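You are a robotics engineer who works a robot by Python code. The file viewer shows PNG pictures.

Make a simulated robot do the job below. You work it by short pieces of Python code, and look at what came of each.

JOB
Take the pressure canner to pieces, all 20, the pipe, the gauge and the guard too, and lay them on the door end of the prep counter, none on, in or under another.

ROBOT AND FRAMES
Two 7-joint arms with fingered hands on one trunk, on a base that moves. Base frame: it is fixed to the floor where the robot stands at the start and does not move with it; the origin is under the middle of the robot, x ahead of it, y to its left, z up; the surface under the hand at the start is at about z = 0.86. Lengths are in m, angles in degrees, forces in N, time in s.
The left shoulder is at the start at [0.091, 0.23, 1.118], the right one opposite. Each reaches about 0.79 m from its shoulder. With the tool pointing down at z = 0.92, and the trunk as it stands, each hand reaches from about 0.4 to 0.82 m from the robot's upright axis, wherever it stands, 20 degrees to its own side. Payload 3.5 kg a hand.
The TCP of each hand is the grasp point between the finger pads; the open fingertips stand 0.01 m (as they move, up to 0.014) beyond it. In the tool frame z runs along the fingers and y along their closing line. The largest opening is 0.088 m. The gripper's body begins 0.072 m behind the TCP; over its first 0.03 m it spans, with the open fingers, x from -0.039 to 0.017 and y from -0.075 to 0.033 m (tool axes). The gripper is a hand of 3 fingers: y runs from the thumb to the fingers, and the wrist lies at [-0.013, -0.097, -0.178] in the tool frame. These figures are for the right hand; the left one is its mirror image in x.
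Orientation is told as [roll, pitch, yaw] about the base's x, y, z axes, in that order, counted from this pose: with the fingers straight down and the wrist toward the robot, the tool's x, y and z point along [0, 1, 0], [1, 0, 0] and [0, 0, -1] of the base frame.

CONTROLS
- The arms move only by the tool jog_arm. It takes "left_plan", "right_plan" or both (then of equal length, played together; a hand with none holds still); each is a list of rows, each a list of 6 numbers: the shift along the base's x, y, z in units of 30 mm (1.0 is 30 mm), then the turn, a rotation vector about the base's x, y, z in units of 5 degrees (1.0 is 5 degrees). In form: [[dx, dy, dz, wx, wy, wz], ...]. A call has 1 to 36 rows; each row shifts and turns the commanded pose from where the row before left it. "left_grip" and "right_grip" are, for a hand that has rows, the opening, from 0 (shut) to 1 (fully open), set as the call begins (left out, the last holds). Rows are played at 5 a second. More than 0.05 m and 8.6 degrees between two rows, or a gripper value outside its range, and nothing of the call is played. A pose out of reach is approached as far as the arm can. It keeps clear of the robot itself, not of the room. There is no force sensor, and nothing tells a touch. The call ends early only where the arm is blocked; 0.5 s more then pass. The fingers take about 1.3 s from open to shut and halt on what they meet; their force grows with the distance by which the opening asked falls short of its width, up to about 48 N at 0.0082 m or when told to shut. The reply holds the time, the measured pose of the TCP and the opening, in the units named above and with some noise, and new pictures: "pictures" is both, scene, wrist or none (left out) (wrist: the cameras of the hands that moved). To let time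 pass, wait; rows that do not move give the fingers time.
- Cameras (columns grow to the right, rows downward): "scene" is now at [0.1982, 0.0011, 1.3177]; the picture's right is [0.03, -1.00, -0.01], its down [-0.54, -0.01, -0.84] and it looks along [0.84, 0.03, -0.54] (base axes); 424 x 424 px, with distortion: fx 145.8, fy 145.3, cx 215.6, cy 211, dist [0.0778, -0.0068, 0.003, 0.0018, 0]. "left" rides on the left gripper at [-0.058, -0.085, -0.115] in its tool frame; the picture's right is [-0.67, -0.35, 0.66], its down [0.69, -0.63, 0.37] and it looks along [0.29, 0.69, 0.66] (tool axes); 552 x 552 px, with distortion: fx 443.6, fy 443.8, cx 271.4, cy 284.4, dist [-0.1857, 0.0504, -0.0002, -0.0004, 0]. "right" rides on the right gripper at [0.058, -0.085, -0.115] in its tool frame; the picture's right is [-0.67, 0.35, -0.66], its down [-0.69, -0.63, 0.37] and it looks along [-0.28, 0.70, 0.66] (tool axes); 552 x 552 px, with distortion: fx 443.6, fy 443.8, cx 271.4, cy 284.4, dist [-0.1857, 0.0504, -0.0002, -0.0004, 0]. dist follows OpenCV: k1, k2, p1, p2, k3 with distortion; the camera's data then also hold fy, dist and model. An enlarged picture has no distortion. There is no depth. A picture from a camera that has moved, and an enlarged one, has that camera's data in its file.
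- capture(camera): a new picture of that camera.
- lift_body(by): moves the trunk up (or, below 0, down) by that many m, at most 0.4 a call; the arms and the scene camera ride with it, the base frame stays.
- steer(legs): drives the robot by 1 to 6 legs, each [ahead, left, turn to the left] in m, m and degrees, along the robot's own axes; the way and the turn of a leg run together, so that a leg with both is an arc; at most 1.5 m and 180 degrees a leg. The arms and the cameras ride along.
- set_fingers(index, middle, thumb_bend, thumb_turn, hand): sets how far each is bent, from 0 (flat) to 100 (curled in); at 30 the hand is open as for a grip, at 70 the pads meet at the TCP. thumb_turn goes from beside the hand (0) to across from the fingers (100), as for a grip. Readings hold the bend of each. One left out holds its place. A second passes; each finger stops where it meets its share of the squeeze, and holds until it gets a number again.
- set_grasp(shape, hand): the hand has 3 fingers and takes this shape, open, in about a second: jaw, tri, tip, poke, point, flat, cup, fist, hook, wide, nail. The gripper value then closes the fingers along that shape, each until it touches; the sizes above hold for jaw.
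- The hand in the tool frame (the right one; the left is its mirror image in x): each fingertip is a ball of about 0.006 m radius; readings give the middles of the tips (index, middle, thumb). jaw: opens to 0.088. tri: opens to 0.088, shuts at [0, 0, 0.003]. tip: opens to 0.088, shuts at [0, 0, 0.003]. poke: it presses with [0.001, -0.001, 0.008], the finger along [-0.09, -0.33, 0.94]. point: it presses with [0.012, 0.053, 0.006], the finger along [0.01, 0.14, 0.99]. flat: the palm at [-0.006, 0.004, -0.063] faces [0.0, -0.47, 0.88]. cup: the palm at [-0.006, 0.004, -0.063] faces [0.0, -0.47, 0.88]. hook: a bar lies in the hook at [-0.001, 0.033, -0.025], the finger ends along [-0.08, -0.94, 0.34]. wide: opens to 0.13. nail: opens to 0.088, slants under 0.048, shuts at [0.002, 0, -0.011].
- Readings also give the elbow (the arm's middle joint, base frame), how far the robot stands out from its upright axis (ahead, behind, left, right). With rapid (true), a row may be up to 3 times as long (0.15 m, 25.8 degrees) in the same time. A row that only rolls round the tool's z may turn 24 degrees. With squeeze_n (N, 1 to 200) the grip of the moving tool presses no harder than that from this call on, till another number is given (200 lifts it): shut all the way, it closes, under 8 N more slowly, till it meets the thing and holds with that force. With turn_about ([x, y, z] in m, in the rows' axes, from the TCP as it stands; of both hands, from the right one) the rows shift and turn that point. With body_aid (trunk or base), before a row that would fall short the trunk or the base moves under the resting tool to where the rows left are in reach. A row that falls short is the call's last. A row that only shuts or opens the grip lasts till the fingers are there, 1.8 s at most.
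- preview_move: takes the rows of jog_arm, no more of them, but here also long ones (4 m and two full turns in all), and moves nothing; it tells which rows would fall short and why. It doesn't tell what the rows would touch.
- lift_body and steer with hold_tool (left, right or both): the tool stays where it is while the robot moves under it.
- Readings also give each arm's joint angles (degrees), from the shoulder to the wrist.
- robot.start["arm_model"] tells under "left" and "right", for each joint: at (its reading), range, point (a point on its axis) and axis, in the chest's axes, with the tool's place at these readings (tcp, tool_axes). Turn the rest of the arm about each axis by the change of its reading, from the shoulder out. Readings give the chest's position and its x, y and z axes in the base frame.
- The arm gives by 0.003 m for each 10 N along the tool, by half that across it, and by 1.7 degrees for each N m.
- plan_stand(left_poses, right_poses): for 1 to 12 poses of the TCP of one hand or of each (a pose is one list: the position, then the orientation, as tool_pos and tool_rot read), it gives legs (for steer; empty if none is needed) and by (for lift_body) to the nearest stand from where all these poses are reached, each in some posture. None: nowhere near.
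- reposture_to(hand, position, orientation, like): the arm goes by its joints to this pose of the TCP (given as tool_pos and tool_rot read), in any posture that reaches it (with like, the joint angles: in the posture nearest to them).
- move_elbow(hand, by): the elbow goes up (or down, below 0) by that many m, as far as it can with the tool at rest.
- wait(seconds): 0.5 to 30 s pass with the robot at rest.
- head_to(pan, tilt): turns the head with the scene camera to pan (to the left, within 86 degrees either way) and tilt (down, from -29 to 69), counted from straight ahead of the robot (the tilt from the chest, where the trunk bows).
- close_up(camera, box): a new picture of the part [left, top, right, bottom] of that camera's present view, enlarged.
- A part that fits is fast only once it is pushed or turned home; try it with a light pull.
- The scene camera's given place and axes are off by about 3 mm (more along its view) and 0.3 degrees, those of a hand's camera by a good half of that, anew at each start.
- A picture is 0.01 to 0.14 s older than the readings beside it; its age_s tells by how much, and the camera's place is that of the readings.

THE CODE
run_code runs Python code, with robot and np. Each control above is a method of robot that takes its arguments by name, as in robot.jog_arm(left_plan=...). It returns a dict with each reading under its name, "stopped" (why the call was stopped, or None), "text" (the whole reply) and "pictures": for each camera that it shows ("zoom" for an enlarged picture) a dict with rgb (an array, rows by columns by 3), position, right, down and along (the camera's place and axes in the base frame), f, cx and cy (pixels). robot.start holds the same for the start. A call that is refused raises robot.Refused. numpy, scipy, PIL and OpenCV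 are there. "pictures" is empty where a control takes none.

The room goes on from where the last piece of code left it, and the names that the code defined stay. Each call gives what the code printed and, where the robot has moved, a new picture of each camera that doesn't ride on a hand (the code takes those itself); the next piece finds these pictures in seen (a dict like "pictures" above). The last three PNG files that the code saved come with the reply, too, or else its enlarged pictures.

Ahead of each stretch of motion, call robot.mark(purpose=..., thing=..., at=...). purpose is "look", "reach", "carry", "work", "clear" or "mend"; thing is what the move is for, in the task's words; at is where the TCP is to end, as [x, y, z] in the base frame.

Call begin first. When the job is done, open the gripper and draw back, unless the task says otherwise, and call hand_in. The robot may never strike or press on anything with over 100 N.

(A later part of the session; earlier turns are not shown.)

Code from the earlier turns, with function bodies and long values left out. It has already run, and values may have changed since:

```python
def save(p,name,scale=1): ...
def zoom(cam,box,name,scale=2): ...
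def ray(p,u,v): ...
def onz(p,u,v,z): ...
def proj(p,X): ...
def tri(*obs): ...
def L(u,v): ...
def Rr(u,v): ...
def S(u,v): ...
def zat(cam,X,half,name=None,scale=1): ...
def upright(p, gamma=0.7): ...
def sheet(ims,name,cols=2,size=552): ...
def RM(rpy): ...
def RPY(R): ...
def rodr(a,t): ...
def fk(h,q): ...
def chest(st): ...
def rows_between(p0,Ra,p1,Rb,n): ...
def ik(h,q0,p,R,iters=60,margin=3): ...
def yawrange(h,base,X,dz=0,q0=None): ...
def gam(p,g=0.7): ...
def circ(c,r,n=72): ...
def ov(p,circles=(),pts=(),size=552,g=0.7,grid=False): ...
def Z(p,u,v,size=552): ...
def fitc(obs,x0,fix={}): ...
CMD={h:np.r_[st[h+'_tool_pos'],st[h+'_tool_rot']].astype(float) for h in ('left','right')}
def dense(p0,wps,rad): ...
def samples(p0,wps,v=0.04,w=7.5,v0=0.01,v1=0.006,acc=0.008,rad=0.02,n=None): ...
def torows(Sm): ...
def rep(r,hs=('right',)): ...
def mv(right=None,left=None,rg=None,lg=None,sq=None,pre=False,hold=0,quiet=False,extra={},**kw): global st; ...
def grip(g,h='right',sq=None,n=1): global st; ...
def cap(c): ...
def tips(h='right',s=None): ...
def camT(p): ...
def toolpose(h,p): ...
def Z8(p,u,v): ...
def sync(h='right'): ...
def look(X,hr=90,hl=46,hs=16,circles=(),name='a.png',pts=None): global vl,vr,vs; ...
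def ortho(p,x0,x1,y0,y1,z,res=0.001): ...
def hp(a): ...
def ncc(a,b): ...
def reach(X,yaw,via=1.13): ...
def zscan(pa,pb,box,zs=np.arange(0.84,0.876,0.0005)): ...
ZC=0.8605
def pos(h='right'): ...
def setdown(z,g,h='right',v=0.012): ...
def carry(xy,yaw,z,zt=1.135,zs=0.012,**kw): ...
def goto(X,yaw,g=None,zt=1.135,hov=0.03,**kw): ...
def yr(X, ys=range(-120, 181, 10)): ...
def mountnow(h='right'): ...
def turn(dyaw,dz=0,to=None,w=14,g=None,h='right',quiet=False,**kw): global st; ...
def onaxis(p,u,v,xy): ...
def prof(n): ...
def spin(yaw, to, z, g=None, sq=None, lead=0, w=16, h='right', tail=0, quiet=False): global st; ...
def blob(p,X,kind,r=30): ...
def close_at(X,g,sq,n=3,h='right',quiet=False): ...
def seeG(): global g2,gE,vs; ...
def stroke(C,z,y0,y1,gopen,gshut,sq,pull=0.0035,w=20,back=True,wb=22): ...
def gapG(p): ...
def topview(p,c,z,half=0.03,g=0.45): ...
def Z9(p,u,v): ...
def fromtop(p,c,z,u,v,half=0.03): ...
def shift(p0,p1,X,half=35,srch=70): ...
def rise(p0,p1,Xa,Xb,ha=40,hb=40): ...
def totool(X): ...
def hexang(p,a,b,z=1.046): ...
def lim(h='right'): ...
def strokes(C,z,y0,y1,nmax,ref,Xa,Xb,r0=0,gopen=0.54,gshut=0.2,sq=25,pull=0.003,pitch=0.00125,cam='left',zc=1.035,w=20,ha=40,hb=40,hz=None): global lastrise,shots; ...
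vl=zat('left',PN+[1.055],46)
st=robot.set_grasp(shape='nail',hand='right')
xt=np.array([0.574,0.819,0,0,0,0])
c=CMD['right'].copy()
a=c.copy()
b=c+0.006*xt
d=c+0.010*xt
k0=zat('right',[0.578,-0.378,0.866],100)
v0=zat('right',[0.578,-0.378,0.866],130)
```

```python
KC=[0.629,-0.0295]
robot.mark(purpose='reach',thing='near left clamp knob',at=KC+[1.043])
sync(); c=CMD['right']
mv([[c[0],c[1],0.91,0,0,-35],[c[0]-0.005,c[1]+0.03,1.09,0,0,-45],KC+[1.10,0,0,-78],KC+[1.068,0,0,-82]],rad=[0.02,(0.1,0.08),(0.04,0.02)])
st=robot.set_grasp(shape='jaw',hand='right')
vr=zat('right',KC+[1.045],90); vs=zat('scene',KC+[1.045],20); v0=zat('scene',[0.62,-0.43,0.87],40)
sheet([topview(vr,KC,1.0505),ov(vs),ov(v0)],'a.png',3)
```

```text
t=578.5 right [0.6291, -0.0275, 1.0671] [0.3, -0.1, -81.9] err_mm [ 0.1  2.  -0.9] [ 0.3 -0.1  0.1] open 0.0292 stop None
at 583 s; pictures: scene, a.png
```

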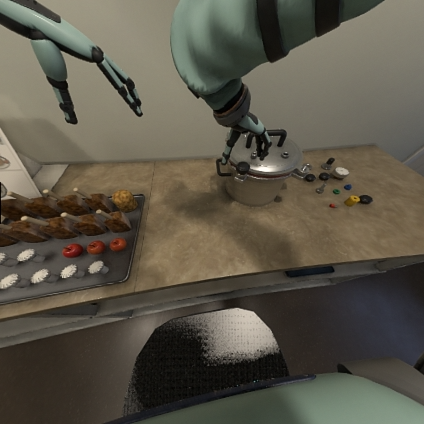

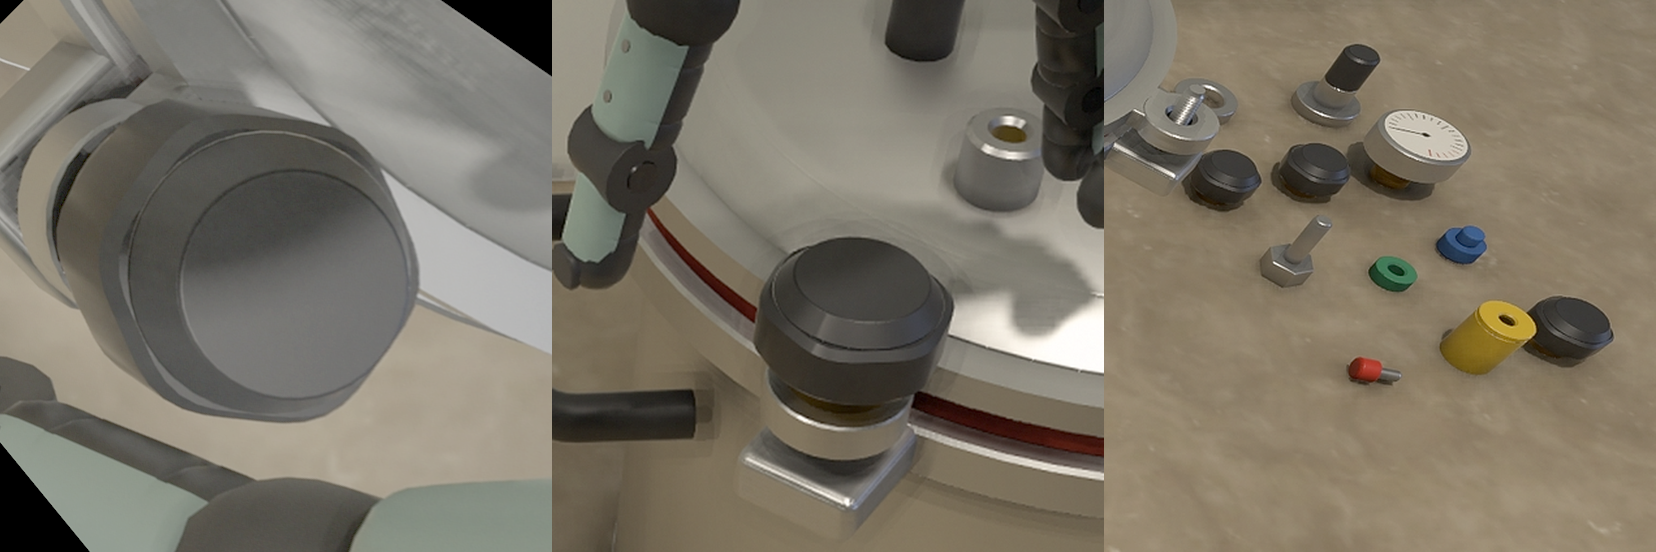

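```python
KC=[0.6281,-0.0305]
sync()
mv([KC+[1.0435,0,0,-84]],v=0.008,rg=0.54,hold=2)
robot.mark(purpose='work',thing='near left clamp knob',at=KC+[1.05])
close_at(KC+[1.0432],0.2,25); print(st['right_fingertips'])
k0=zat('right',KC+[1.04],110)
spin(108,KC,1.0445,w=15)
look(KC+[1.035],hr=110,hl=46,hs=20)
sheet([ov(k0),ov(vr),ov(vs)],'a.png',3)
```

```text
t=587.7 right [0.6269, -0.0316, 1.0437] [0.2, 0.1, -83.9] err_mm [-1.2 -1.1  0.2] [0.2 0.1 0.1] open 0.0472 stop None
t=589.3 right [0.627, -0.0316, 1.0434] [0.1, 0.0, -84.0] err_mm [-1.1 -1.1  0.2] [0.1 0.  0. ] open 0.0264 stop None
[[0.005, 0.0216, 0.003], [-0.0091, 0.0201, 0.0031], [-0.0003, -0.0211, 0.0018]]
t=592.6 right [0.6283, -0.0328, 1.044] [0.2, -0.1, 108.0] err_mm [ 0.2 -2.3 -0.5] [ 0.2 -0.1  0. ] open 0.0248 stop None
   tips y [0.0209, 0.0196, -0.0215] x [0.0057, -0.0092, 0.0007]
at 593 s; pictures: scene, a.png
```

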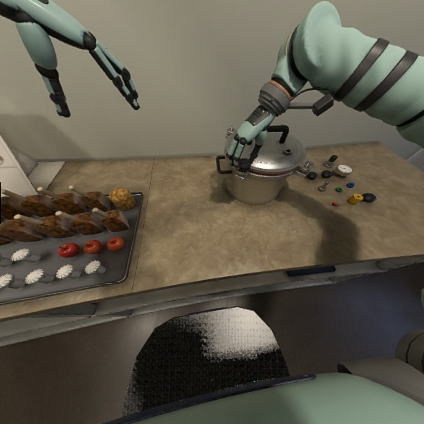

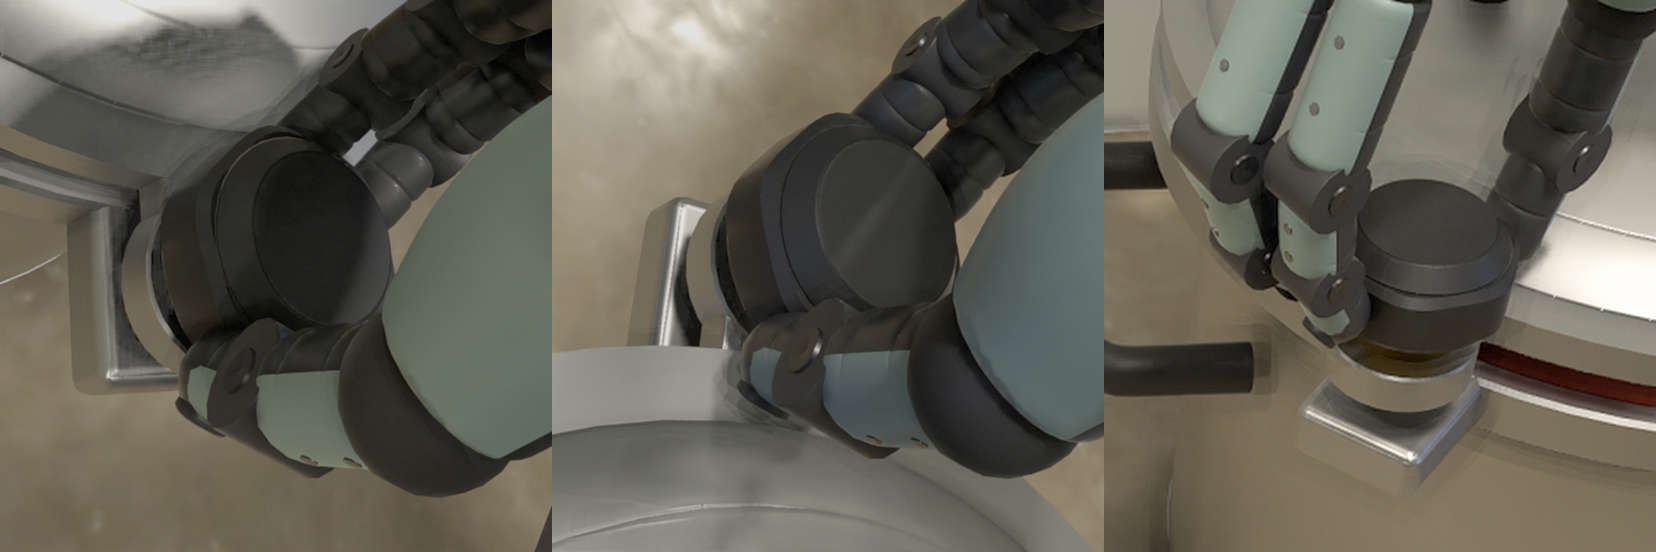

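```python
ref0=vs; Xa=onz(*Z(vs,1440,250),1.047); Xb=onz(*Z(vs,1410,460),1.008)
zz=strokes(KC,1.0438,-82,104,6,ref0,Xa,Xb,pull=0.001,cam='scene',hz=20)
if len(shots)==6 and lastrise<5: zz=strokes(KC,zz,-82,90,1,ref0,Xa,Xb,r0=lastrise,pull=0.004,cam='scene',hz=20)
```

```text
t=599.8 yaw 104 z=1.0438 back [ 2.7 -0.9 -0.5]  end [-2.4 -2.5  0. ] open 0.0245 tips [0.019, 0.0204, -0.0216] rise (0.58, 0.79, 0.98)
t=607.0 yaw 104 z=1.0444 back [ 0.5  0.7 -0.5]  end [-0.7 -1.7  0.1] open 0.025 tips [0.021, 0.0196, -0.0211] rise (1.23, 0.78, 0.99)
t=614.2 yaw 104 z=1.0451 back [0.5 2.4 1.1]  end [-0.3 -3.1  0.3] open 0.0251 tips [0.021, 0.0203, -0.0205] rise (1.77, 0.77, 0.99)
t=621.5 yaw 104 z=1.0457 back [1.3 1.6 0.7]  end [-0.7 -2.5  0.2] open 0.0253 tips [0.0204, 0.0197, -0.0208] rise (2.61, 0.68, 0.98)
check
at 621 s; pictures: scene, a.png
```

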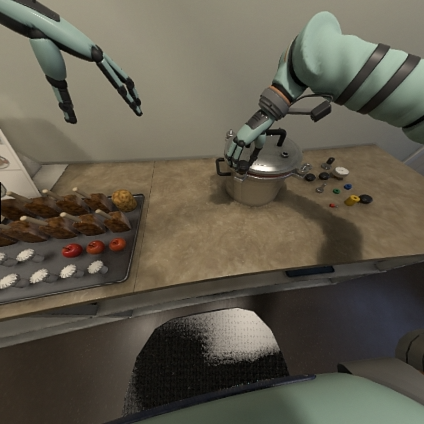

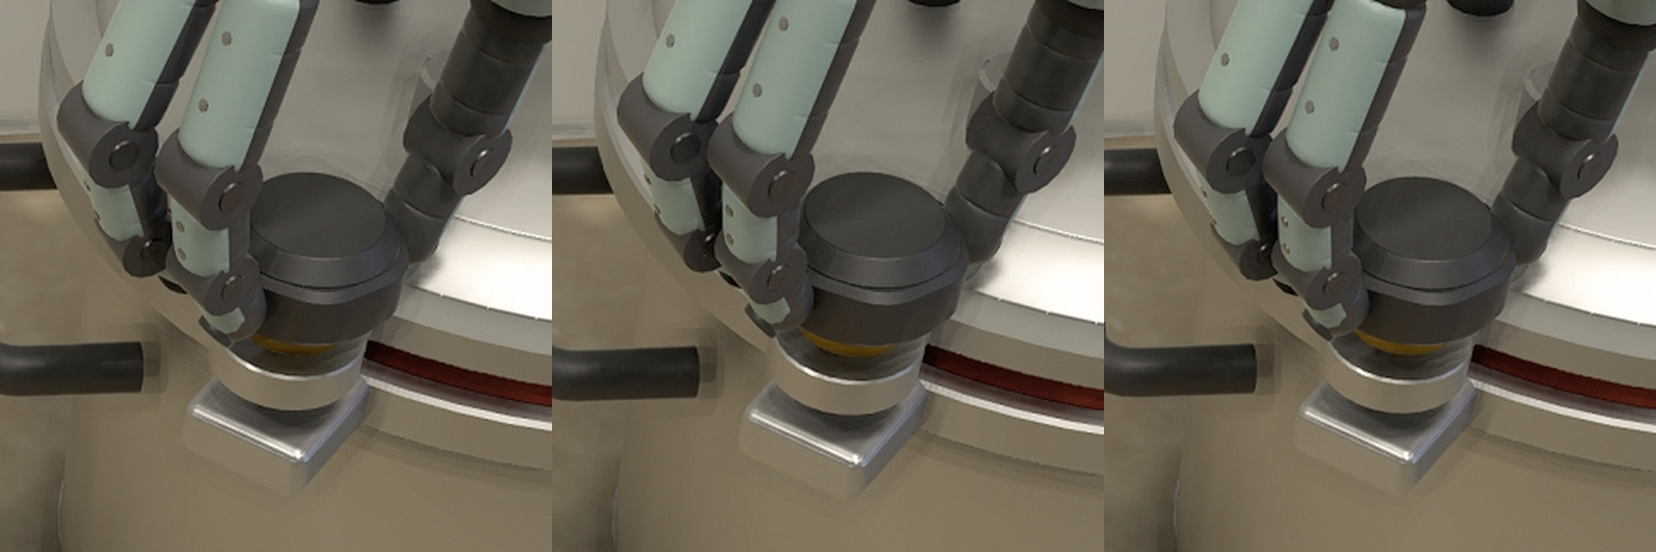

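```python
ref0=shots[-1]; Xa=onz(*Z(ref0,1430,250),1.050); Xb=onz(*Z(ref0,1407,460),1.008)
zz=strokes(KC,zz,-82,104,2,ref0,Xa,Xb,pull=0.001,cam='scene',hz=20)
if len(shots)==2 and lastrise<2.3: zz=strokes(KC,zz,-82,96,1,ref0,Xa,Xb,r0=lastrise,pull=0.004,cam='scene',hz=20)
```

```text
t=628.6 yaw 104 z=1.0464 back [-0.3  1.3  0.7]  end [-1.  -2.1  1.4] open 0.0259 tips [0.0209, 0.0203, -0.0212] rise (0.63, 0.88, 0.99)
t=635.8 yaw 104 z=1.0470 back [-0.9  1.7  2.1]  end [ 1.3 -1.9  1.3] open 0.0249 tips [0.0204, 0.0193, -0.0215] rise (0.99, 0.82, 0.98)
t=642.8 yaw 96 z=1.0477 back [-1.2  1.5  0.3]  end [ 1.5 -0.2  1.1] open 0.0261 tips [0.021, 0.0197, -0.0206] rise (3.13, 0.79, 0.97)
check
at 643 s; pictures: scene, a.png
```

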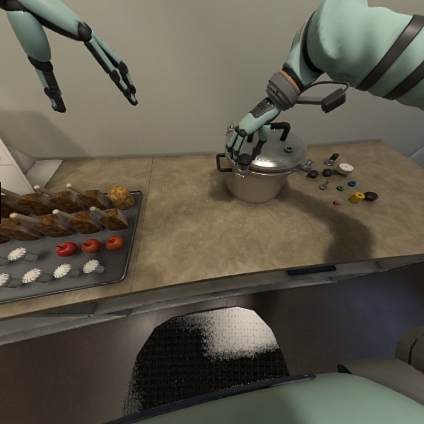

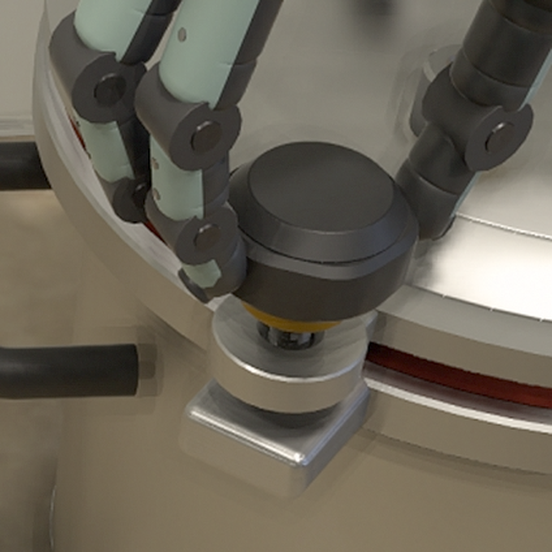

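```python
robot.mark(purpose='carry',thing='near left clamp knob',at=[0.512,-0.508,0.877])
sync(); c=CMD['right'].copy()
mv([[c[0],c[1],1.085,0,0,92],[0.56,-0.30,1.09,0,0,35],[0.512,-0.508,1.0,0,0,-5],[0.512,-0.508,ZC+0.029,0,0,-10]],rad=[(0.012,0.03),(0.1,0.1),(0.06,0.06)],v0=0.004,v1=0.01); print(st['right_fingertips'])
assert st['right_opening']>0.021
setdown(ZC+0.0163,0.52)
v0=cap('right')
robot.mark(purpose='reach',thing='lid',at=[0.718,-0.128,1.066])
sync(); c=CMD['right']
mv([[c[0],c[1],0.93,0,0,-10],[0.58,-0.36,1.12,0,0,-8],[0.66,-0.20,1.14,0,0,-7]],rad=[0.02,(0.1,0.08)],v1=0.012)
vr=cap('right'); vs=zat('scene',[0.72,-0.128,1.02],48)
sheet([ov(v0),ov(vr),ov(vs)],'a.png',3)
print(robot.plan_stand(right_poses=[[0.718,-0.128,1.066,0,0,-7],[0.718,-0.128,1.13,0,0,-7],[0.745,-0.695,0.915,0,0,-10],[0.745,-0.695,1.1,0,0,-10],[0.49,-0.60,0.87,0,0,-20]])['text'])
```

```text
t=647.9 right [0.5095, -0.5072, 0.8902] [0.4, 0.4, -9.9] err_mm [-2.5  0.8  0.7] [0.4 0.4 0.1] open 0.0258 stop None
[[0.005, 0.0226, 0.0031], [-0.0097, 0.0197, 0.003], [-0.0002, -0.0206, 0.0014]]
t=648.8 right [0.5101, -0.5059, 0.8771] [0.3, 0.2, -10.1] err_mm [-1.9  2.1  1. ] [ 0.3  0.2 -0.1] open 0.026 stop None
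t=650.1 right [0.51, -0.509, 0.8754] [0.3, 0.4, -10.1] err_mm [-2.  -1.  -0.7] [ 0.3  0.4 -0.1] open 0.0463 stop None
t=654.0 right [0.6625, -0.1982, 1.1403] [0.0, 0.0, -7.5] err_mm [2.5 1.8 0.3] [ 0.   0.  -0.5] open 0.0464 stop None
legs: [[-0.075, -0.45, 0.0], [0.0, 0.0, 60.0]]
by: 0.1
at 654 s; pictures: scene, a.png
```

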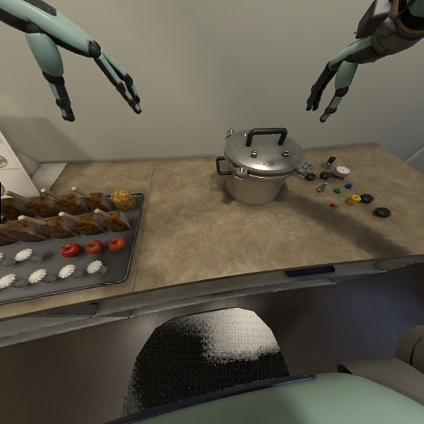

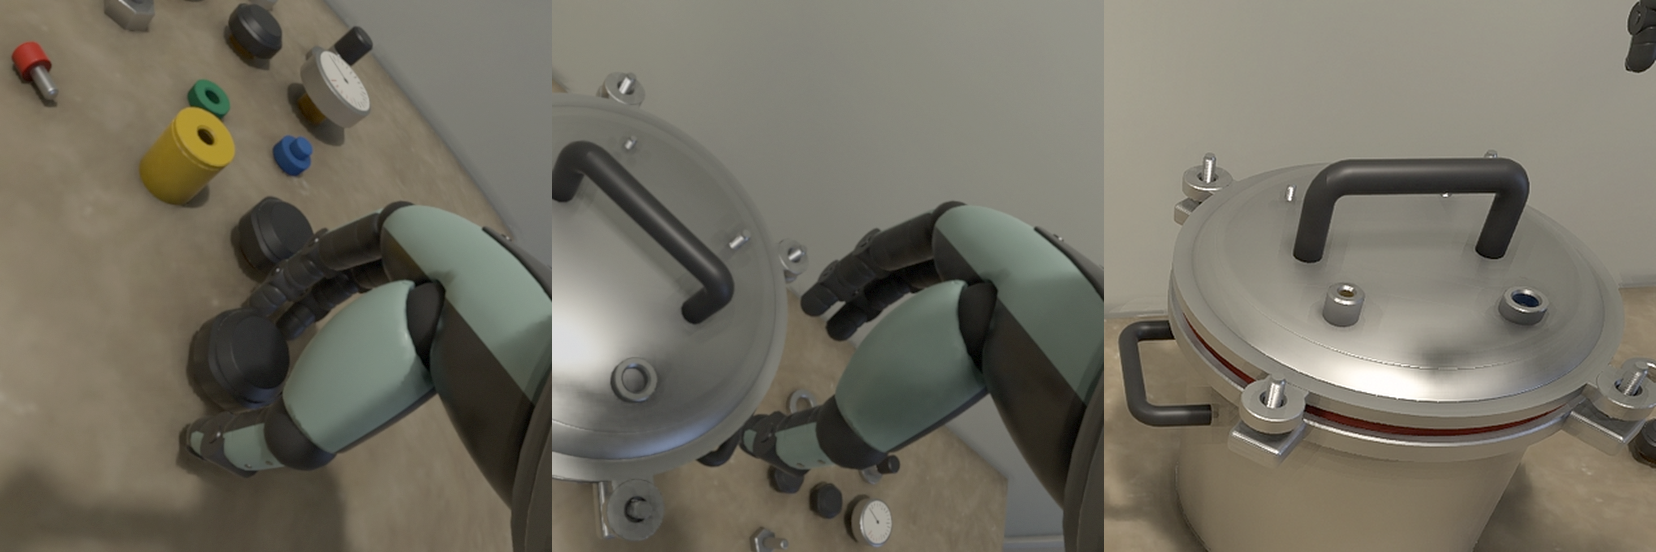

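```python
hR=zat('right',[0.718,-0.128,1.06],130)
st=robot.steer(legs=[[0,-0.30,0]],hold_tool='both'); print(st['text'])
for h in ('right','left'): CMD[h]=np.r_[st[h+'_tool_pos'],st[h+'_tool_rot']].astype(float)
s4=cap('scene'); vs=zat('scene',[0.72,-0.128,1.03],48); ve=zat('scene',[0.62,-0.66,0.86],90); hR2=zat('right',[0.718,-0.128,1.06],130); hL=zat('left',[0.718,-0.128,1.06],70)
sheet([ov(vs),ov(hR2),ov(hL),ov(ve)],'a.png',2)
```

```text
time_s: 658.4
left_tool_pos: [0.6467, 0.2344, 1.1646]
left_tool_rot: [-0.3, -0.2, -72.2]
left_opening: 0.0875
left_shape: jaw
left_bend: [30.0, 30.0, 30.0, 97.0]
left_fingertips: [[-0.0051, 0.0488, 0.0016], [0.0092, 0.0506, 0.0027], [-0.0003, -0.0501, 0.0009]]
left_joint angles: [92.4, 83.5, -37.8, 82.7, 162.8, -118.9, 7.6]
left_elbow: [0.4129, 0.421, 1.1725]
right_tool_pos: [0.6598, -0.197, 1.14]
right_tool_rot: [-0.1, 0.1, -7.6]
right_opening: 0.0464
right_shape: jaw
right_bend: [49.0, 49.0, 50.0, 100.0]
right_fingertips: [[0.0052, 0.0287, 0.0027], [-0.01, 0.0288, 0.0031], [0.0, -0.0301, 0.0022]]
right_joint angles: [123.4, 62.6, -73.0, 101.8, 120.0, -109.5, 105.7]
right_elbow: [0.4249, -0.4391, 1.2492]
trunk travel left (down, up): [-0.17, 0.285]
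robot x, y, heading: [0.1323, -0.0462, -4.1]
stands out: [0.595, 0.265, 0.549, 0.438]
chest position: [0.169, -0.0459, 1.0892]
chest axes: [[0.9743, -0.0638, -0.2159], [0.0651, 0.9979, -0.0009], [0.2155, -0.0132, 0.9764]]
head pan, tilt: [-8.1, 42.0]
cut short: leg 1
at 658 s; pictures: scene, a.png
```

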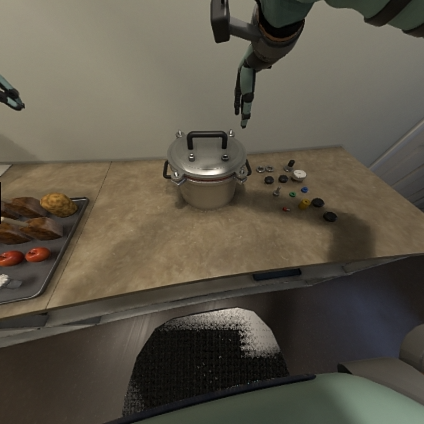

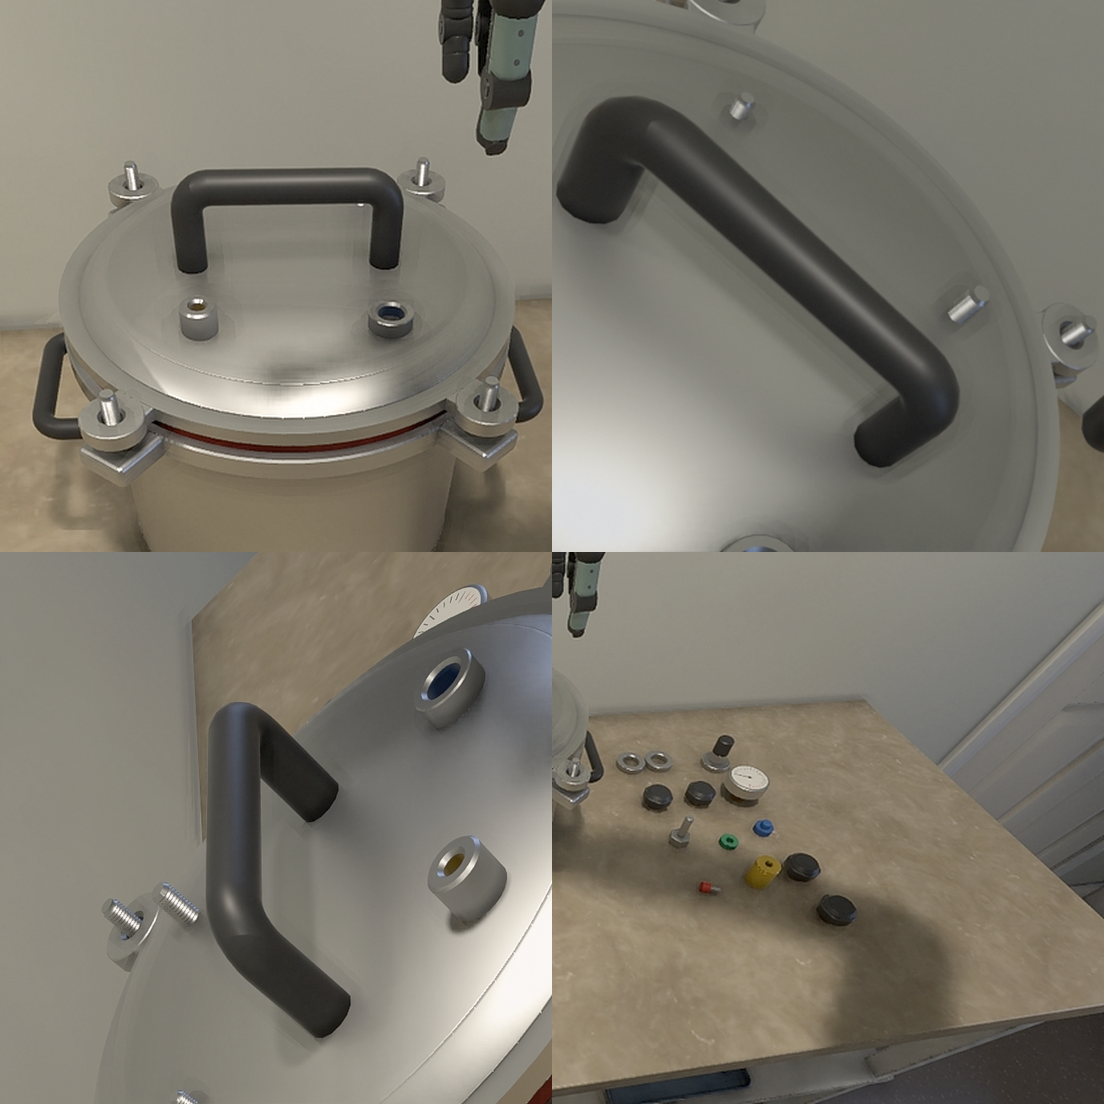

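```python
st=robot.steer(legs=[[0,-0.115,0.5]],hold_tool='right'); print(st['robot x, y, heading'],st['stopped'],st['left_tool_pos'],st['right_tool_pos'],st['right_tool_rot'])
for h in ('right','left'): CMD[h]=np.r_[st[h+'_tool_pos'],st[h+'_tool_rot']].astype(float)
print('far corner',onz(*Z(ve,866,701),ZC),'right edge',onz(*Z(ve,1100,910),ZC),'front',onz(*Z(ve,1100,1007),ZC),onz(*Z(ve,556,1090),ZC),'back',onz(*Z(ve,600,715),ZC))
print('legs',tri(Z(hR2,586,200),Z(hL,332,1017)),tri(Z(hR2,880,445),Z(hL,320,803)))
print('bends',tri(Z(hR2,625,128),Z(hL,237,935)),tri(Z(hR2,928,392),Z(hL,240,730)))
print('studs',tri(Z(hR2,1089,323),Z(hL,110,905)),tri(Z(hR2,980,293),Z(hL,163,888)))
def barov(p,A,B,r=0.008):
    return ov(p,[(A,r),(B,r)],[np.array(A)+(np.array(B)-A)*t for t in np.linspace(0,1,5)])
A=[0.727,-0.078,1.072]; B=[0.714,-0.177,1.072]
sheet([barov(hR2,A,B),barov(hL,A,B),barov(vs,A,B)],'a.png',3)
```

```text
[0.126, -0.1609, -3.2] None [0.6368, 0.1249, 1.1651] [0.6596, -0.1961, 1.1405] [-0.3, 0.2, -7.4]
far corner [ 0.8869 -0.8426  0.8605] right edge [ 0.4598 -0.8278  0.8605] front [ 0.363  -0.7113  0.8605] [ 0.394  -0.1536  0.8605] back [ 0.9185 -0.3798  0.8605]
legs (array([ 0.7277, -0.0813,  1.0324]), [0.001, 0.001]) (array([ 0.7171, -0.1815,  1.0332]), [0.0006, 0.0006])
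bends (array([ 0.7273, -0.083 ,  1.0703]), [0.0024, 0.0024]) (array([ 0.7165, -0.1764,  1.0711]), [0.001, 0.001])
studs (array([ 0.8144, -0.2274,  1.0361]), [0.0006, 0.0006]) (array([ 0.7754, -0.1804,  1.0498]), [0.0001, 0.0001])
at 661 s; pictures: scene, a.png
```

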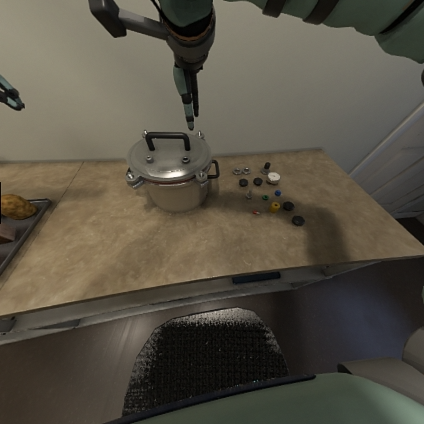

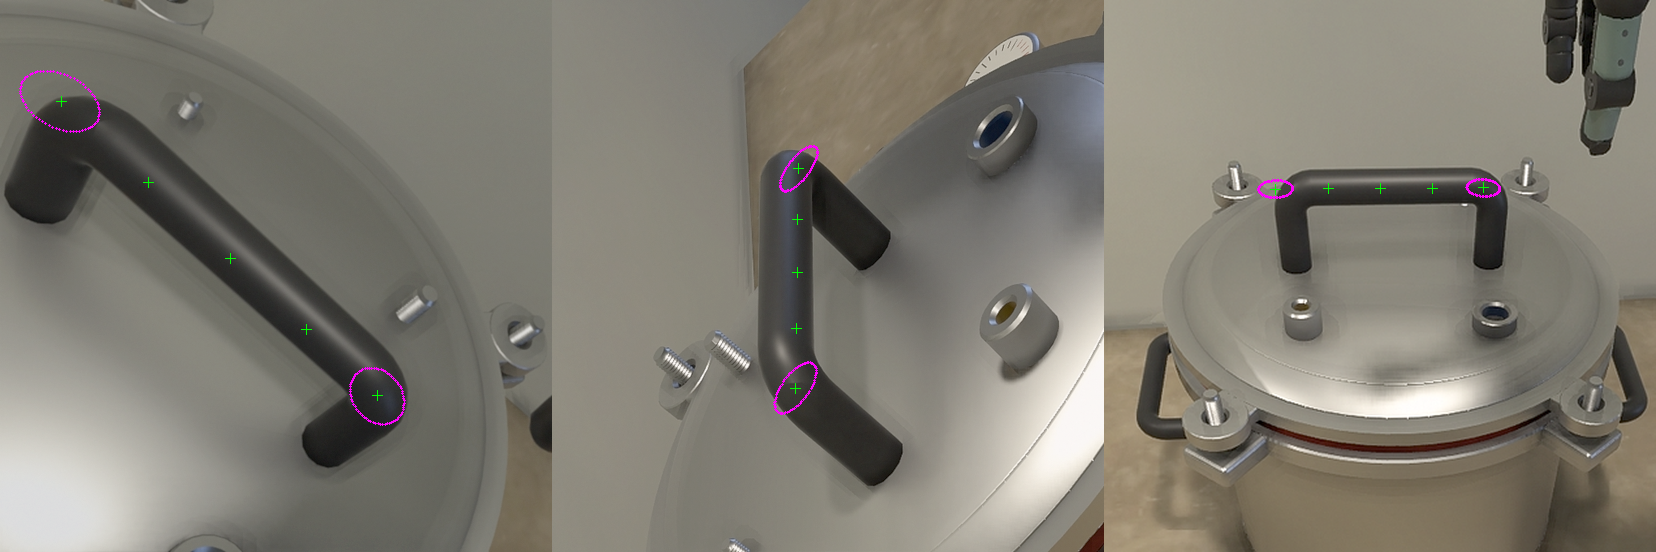

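```python
H=[0.7215,-0.1283]
robot.mark(purpose='reach',thing='lid',at=H+[1.067])
mv([H+[1.125,0,0,-6.5],H+[1.067,0,0,-6.5]],rad=[(0.04,0.03)],rg=0.5)
k0=zat('right',H+[1.07],150)
close_at(H+[1.0665],0.0,30); print(st['right_fingertips'])
look(H+[1.05],hr=170,hl=110,hs=48)
sheet([ov(k0),ov(vr),ov(vl),ov(vs)],'a.png',2)
```

```text
t=663.6 right [0.7212, -0.1293, 1.0652] [0.0, 0.0, -6.5] err_mm [-0.3 -1.  -1.8] [0. 0. 0.] open 0.0443 stop None
t=666.3 right [0.7208, -0.129, 1.0628] [0.0, 0.2, -6.6] err_mm [-0.7 -0.7 -3.7] [ 0.   0.2 -0.1] open 0.0027 stop None
[[0.0043, 0.004, 0.0023], [-0.0111, 0.0009, 0.0019], [0.0006, -0.0035, 0.0004]]
at 666 s; pictures: scene, a.png
```

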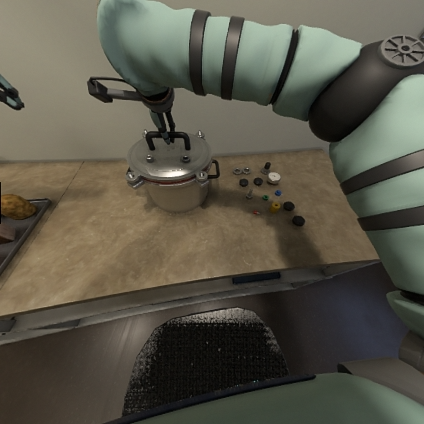

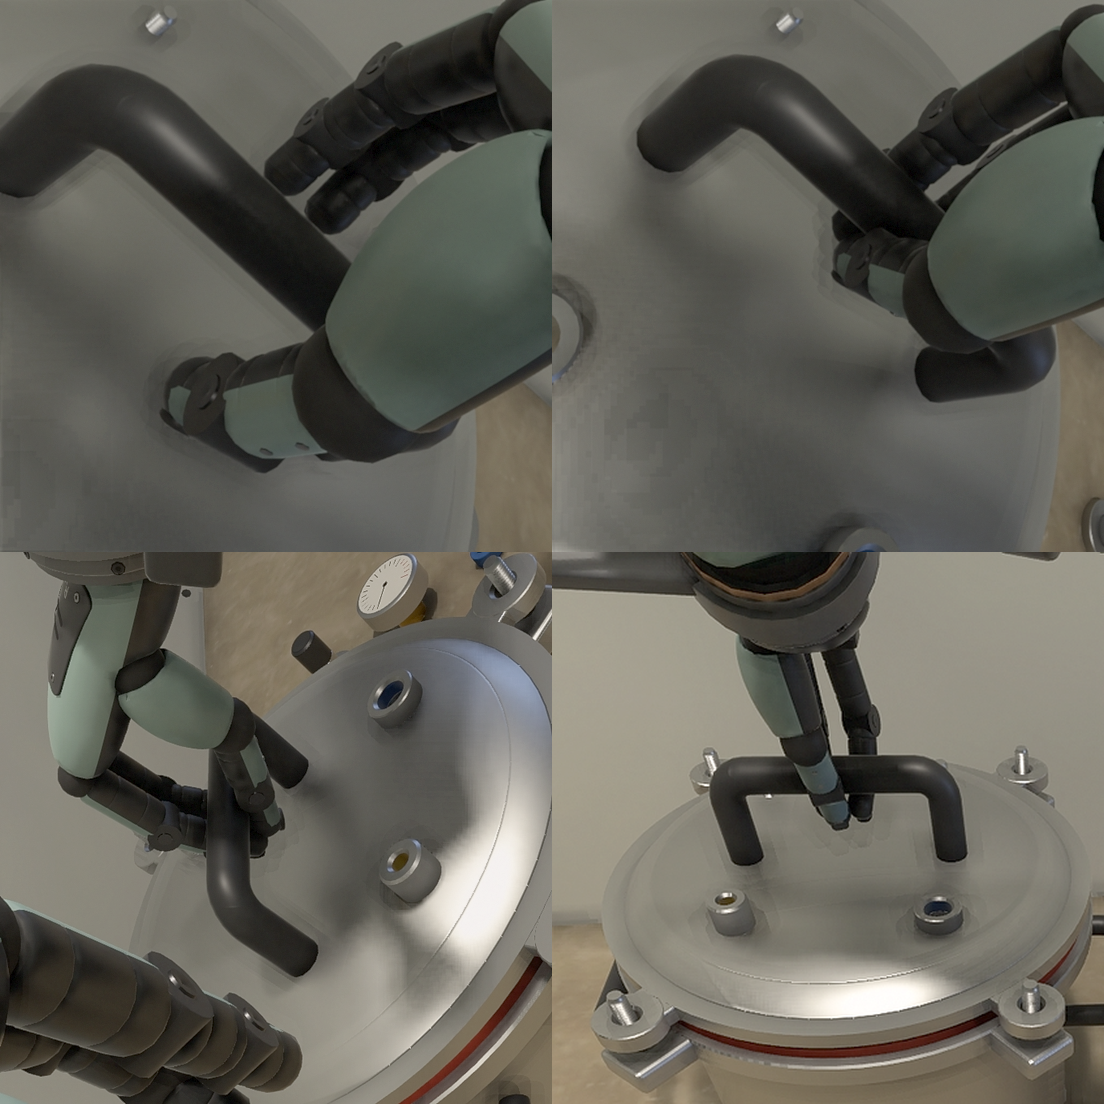

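```python
robot.mark(purpose='carry',thing='lid',at=[0.752,-0.697,0.915])
c=CMD['right'].copy(); c[2]+=0.055
mv([c],v=0.012,v0=0.003,sq=45); print(st['right_fingertips'])
look(H+[1.05],hr=200,hl=150,hs=56)
sheet([ov(cap('left'),size=800),ov(vs,size=800)],'a.png',2,800)
```

```text
t=668.7 right [0.7214, -0.1288, 1.1225] [0.1, 0.1, -6.6] err_mm [-0.1 -0.5  1. ] [ 0.1  0.1 -0.1] open 0.0009 stop None
[[0.0047, 0.0019, 0.0017], [-0.0087, -0.0008, 0.0004], [-0.0006, -0.0014, -0.0014]]
at 669 s; pictures: scene, a.png
```

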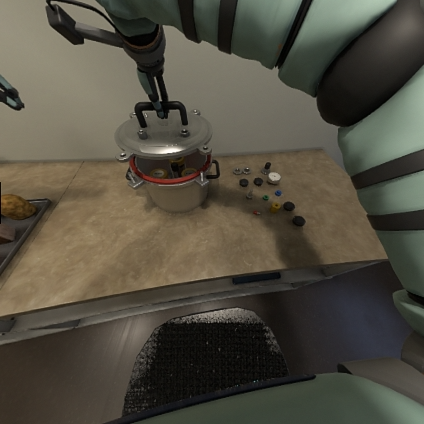

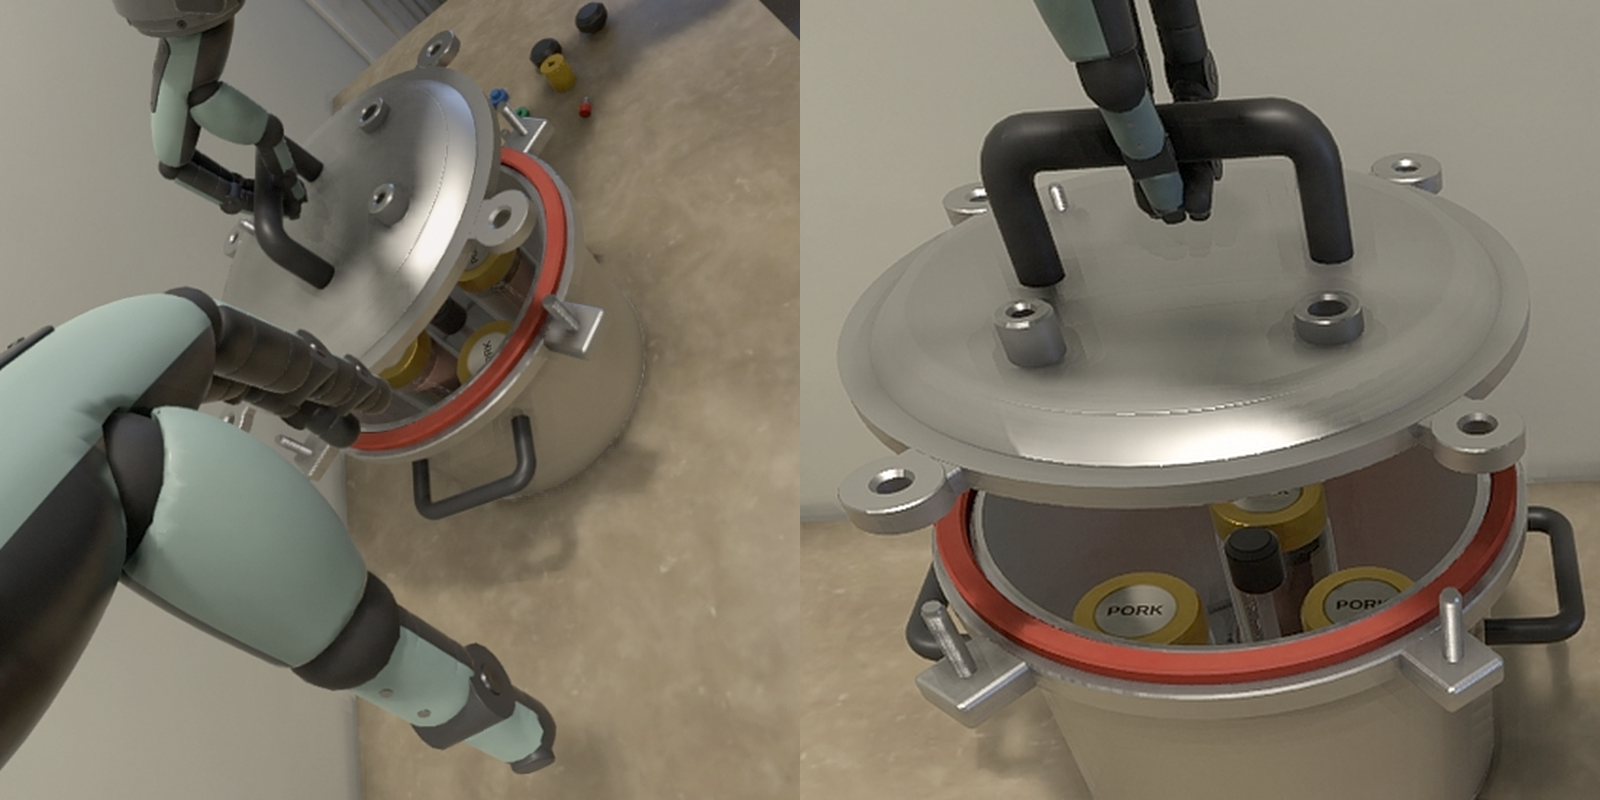

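```python
l5=cap('left'); 
pb,e=tri(Z(l5,368,110,800),Z(vs,1330,303,800)); pn,e2=tri(Z(l5,381,198,800),Z(vs,1022,312,800)); print(pb,e,pn,e2,pos())
print('ears',tri(Z(l5,502,217,800),Z(vs,891,484,800)),tri(Z(l5,438,47,800),Z(vs,1477,424,800)))
sync(); c=CMD['right'].copy()
mv([[0.745,-0.45,1.115,0,0,-6],[0.752,-0.697,1.03,0,0,-5],[0.752,-0.697,0.925,0,0,-5]],rad=[(0.1,0.1),(0.08,0.08)],v=0.03,acc=0.004,v0=0.005,v1=0.006); print(st['right_fingertips'])
vs=zat('scene',[0.752,-0.697,0.89],44); vr=cap('right'); sheet([ov(vs,size=800),ov(vr,size=800)],'a.png',2,800)
```

```text
[ 0.668  -0.1813  1.1084] [0.0015, 0.0015] [ 0.669  -0.0883  1.1105] [0.0011, 0.0011] [ 0.7214 -0.1288  1.1225]
ears (array([ 0.6199, -0.0479,  1.0872]), [0.0006, 0.0006]) (array([ 0.6174, -0.2204,  1.0929]), [0.0005, 0.0005])
t=674.8 right [0.7512, -0.7008, 0.9225] [0.0, 0.2, -5.4] err_mm [-0.8 -3.8 -2.5] [ 0.   0.2 -0.4] open 0.0006 stop None
[[0.0047, 0.0014, 0.001], [-0.0087, -0.0008, 0.0004], [-0.0018, 0.001, -0.0018]]
at 675 s; pictures: scene, a.png
```

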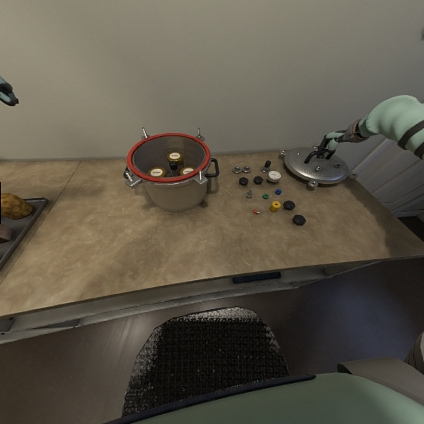

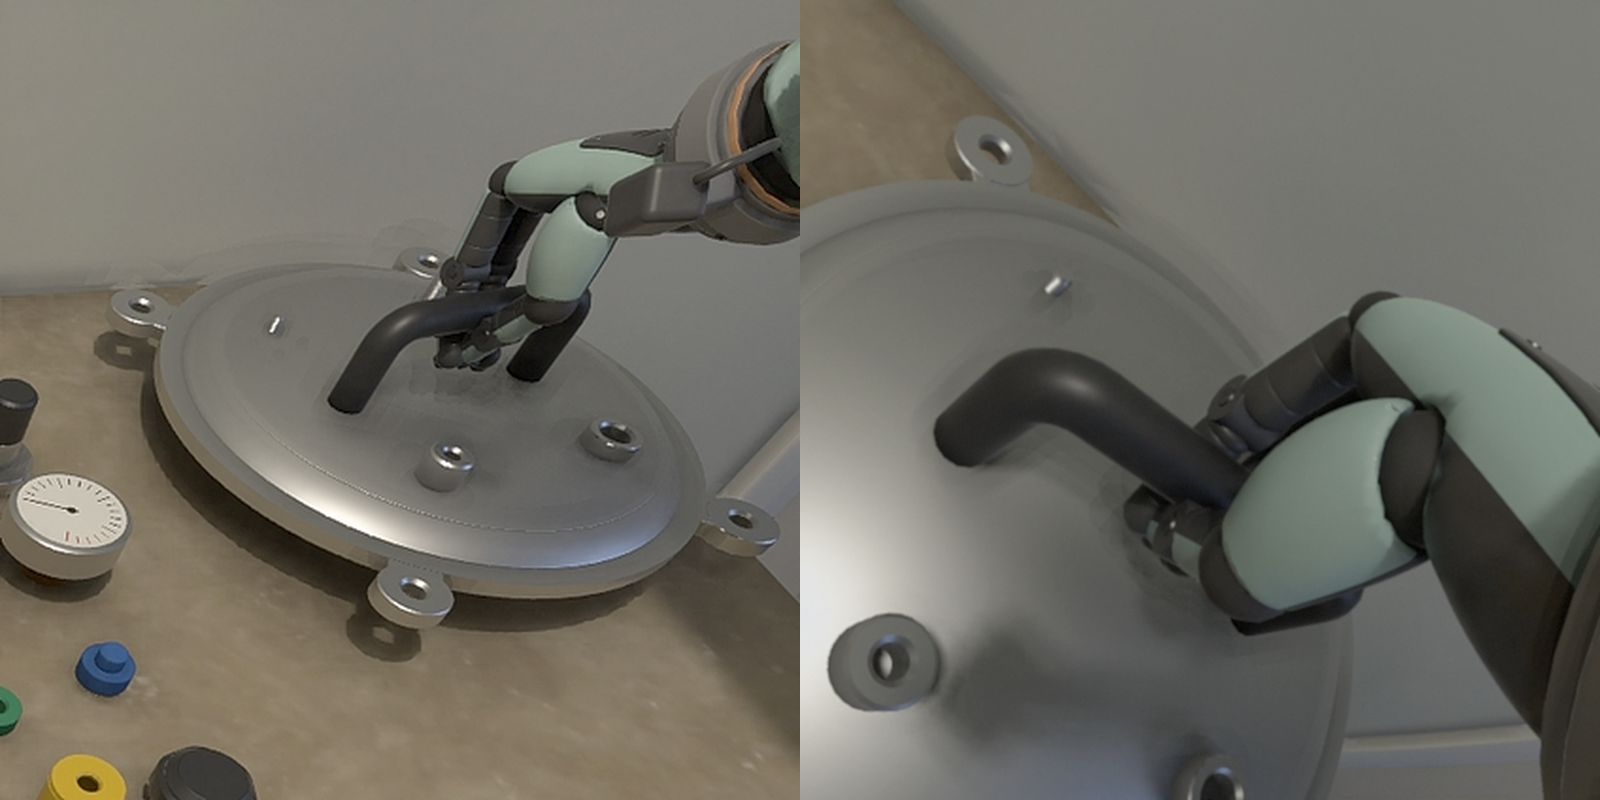

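```python
E,e=tri(Z(vs,141,304,800),Z(vr,993,151,800)); print(E,e); B_,e=tri(Z(vs,452,453,800),Z(vr,888,660,800)); print('pin boss',B_,e)
ze=B_[2]-0.0245
for nm,a in dict(FL=(141,304),NL=(415,589),NR=(741,517),FR=(427,261)).items(): print(nm,onz(*Z(vs,*a,800),ze))
print('wall',onz(*Z(vr,900,5,800),ZC),onz(*Z(vr,1110,222,800),ZC),'end',onz(*Z(vs,798,598,800),ZC))
```

```text
[ 0.8468 -0.6039  0.8918] [0.0005, 0.0005]
pin boss [ 0.6958 -0.6618  0.9144] [0.0014, 0.0014]
FL [ 0.8486 -0.6056  0.8899]
NL [ 0.6442 -0.6292  0.8899]
NR [ 0.6614 -0.7979  0.8899]
FR [ 0.862  -0.7715  0.8899]
wall [ 0.9148 -0.5236  0.8605] [ 0.9039 -0.6524  0.8605] end [ 0.6361 -0.8327  0.8605]
at 675 s; pictures: none, as the robot has not moved
```

```python
c=CMD['right'].copy(); c[1]+=0.004; c[2]-=0.0245
mv([c],v=0.007,v0=0.003,v1=0.002,acc=0.002)
k0=zat('scene',[0.752,-0.697,0.88],44)
robot.mark(purpose='clear',thing='lid',at=[0.752,-0.697,0.96])
grip(0.5,n=3)
vs=zat('scene',[0.752,-0.697,0.88],44); sheet([ov(k0,size=800),ov(vs,size=800)],'a.png',2,800)
pS=zat('scene',[0.72,-0.128,0.99],48); pL=zat('left',[0.72,-0.128,0.99],150); sheet([ov(pS,size=800),ov(pL,size=800)],'b.png',2,800)
```

```text
t=677.1 right [0.752, -0.6942, 0.9002] [0.0, 0.2, -5.4] err_mm [ 0.  -1.2 -0.3] [ 0.   0.2 -0.4] open 0.0006 stop None
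t=679.6 right [0.7521, -0.6943, 0.9011] [-0.1, 0.1, -5.4] err_mm [ 0.1 -1.3  0.6] [-0.1  0.1 -0.4] open 0.0436 stop None
at 680 s; pictures: scene, a.png, b.png
```

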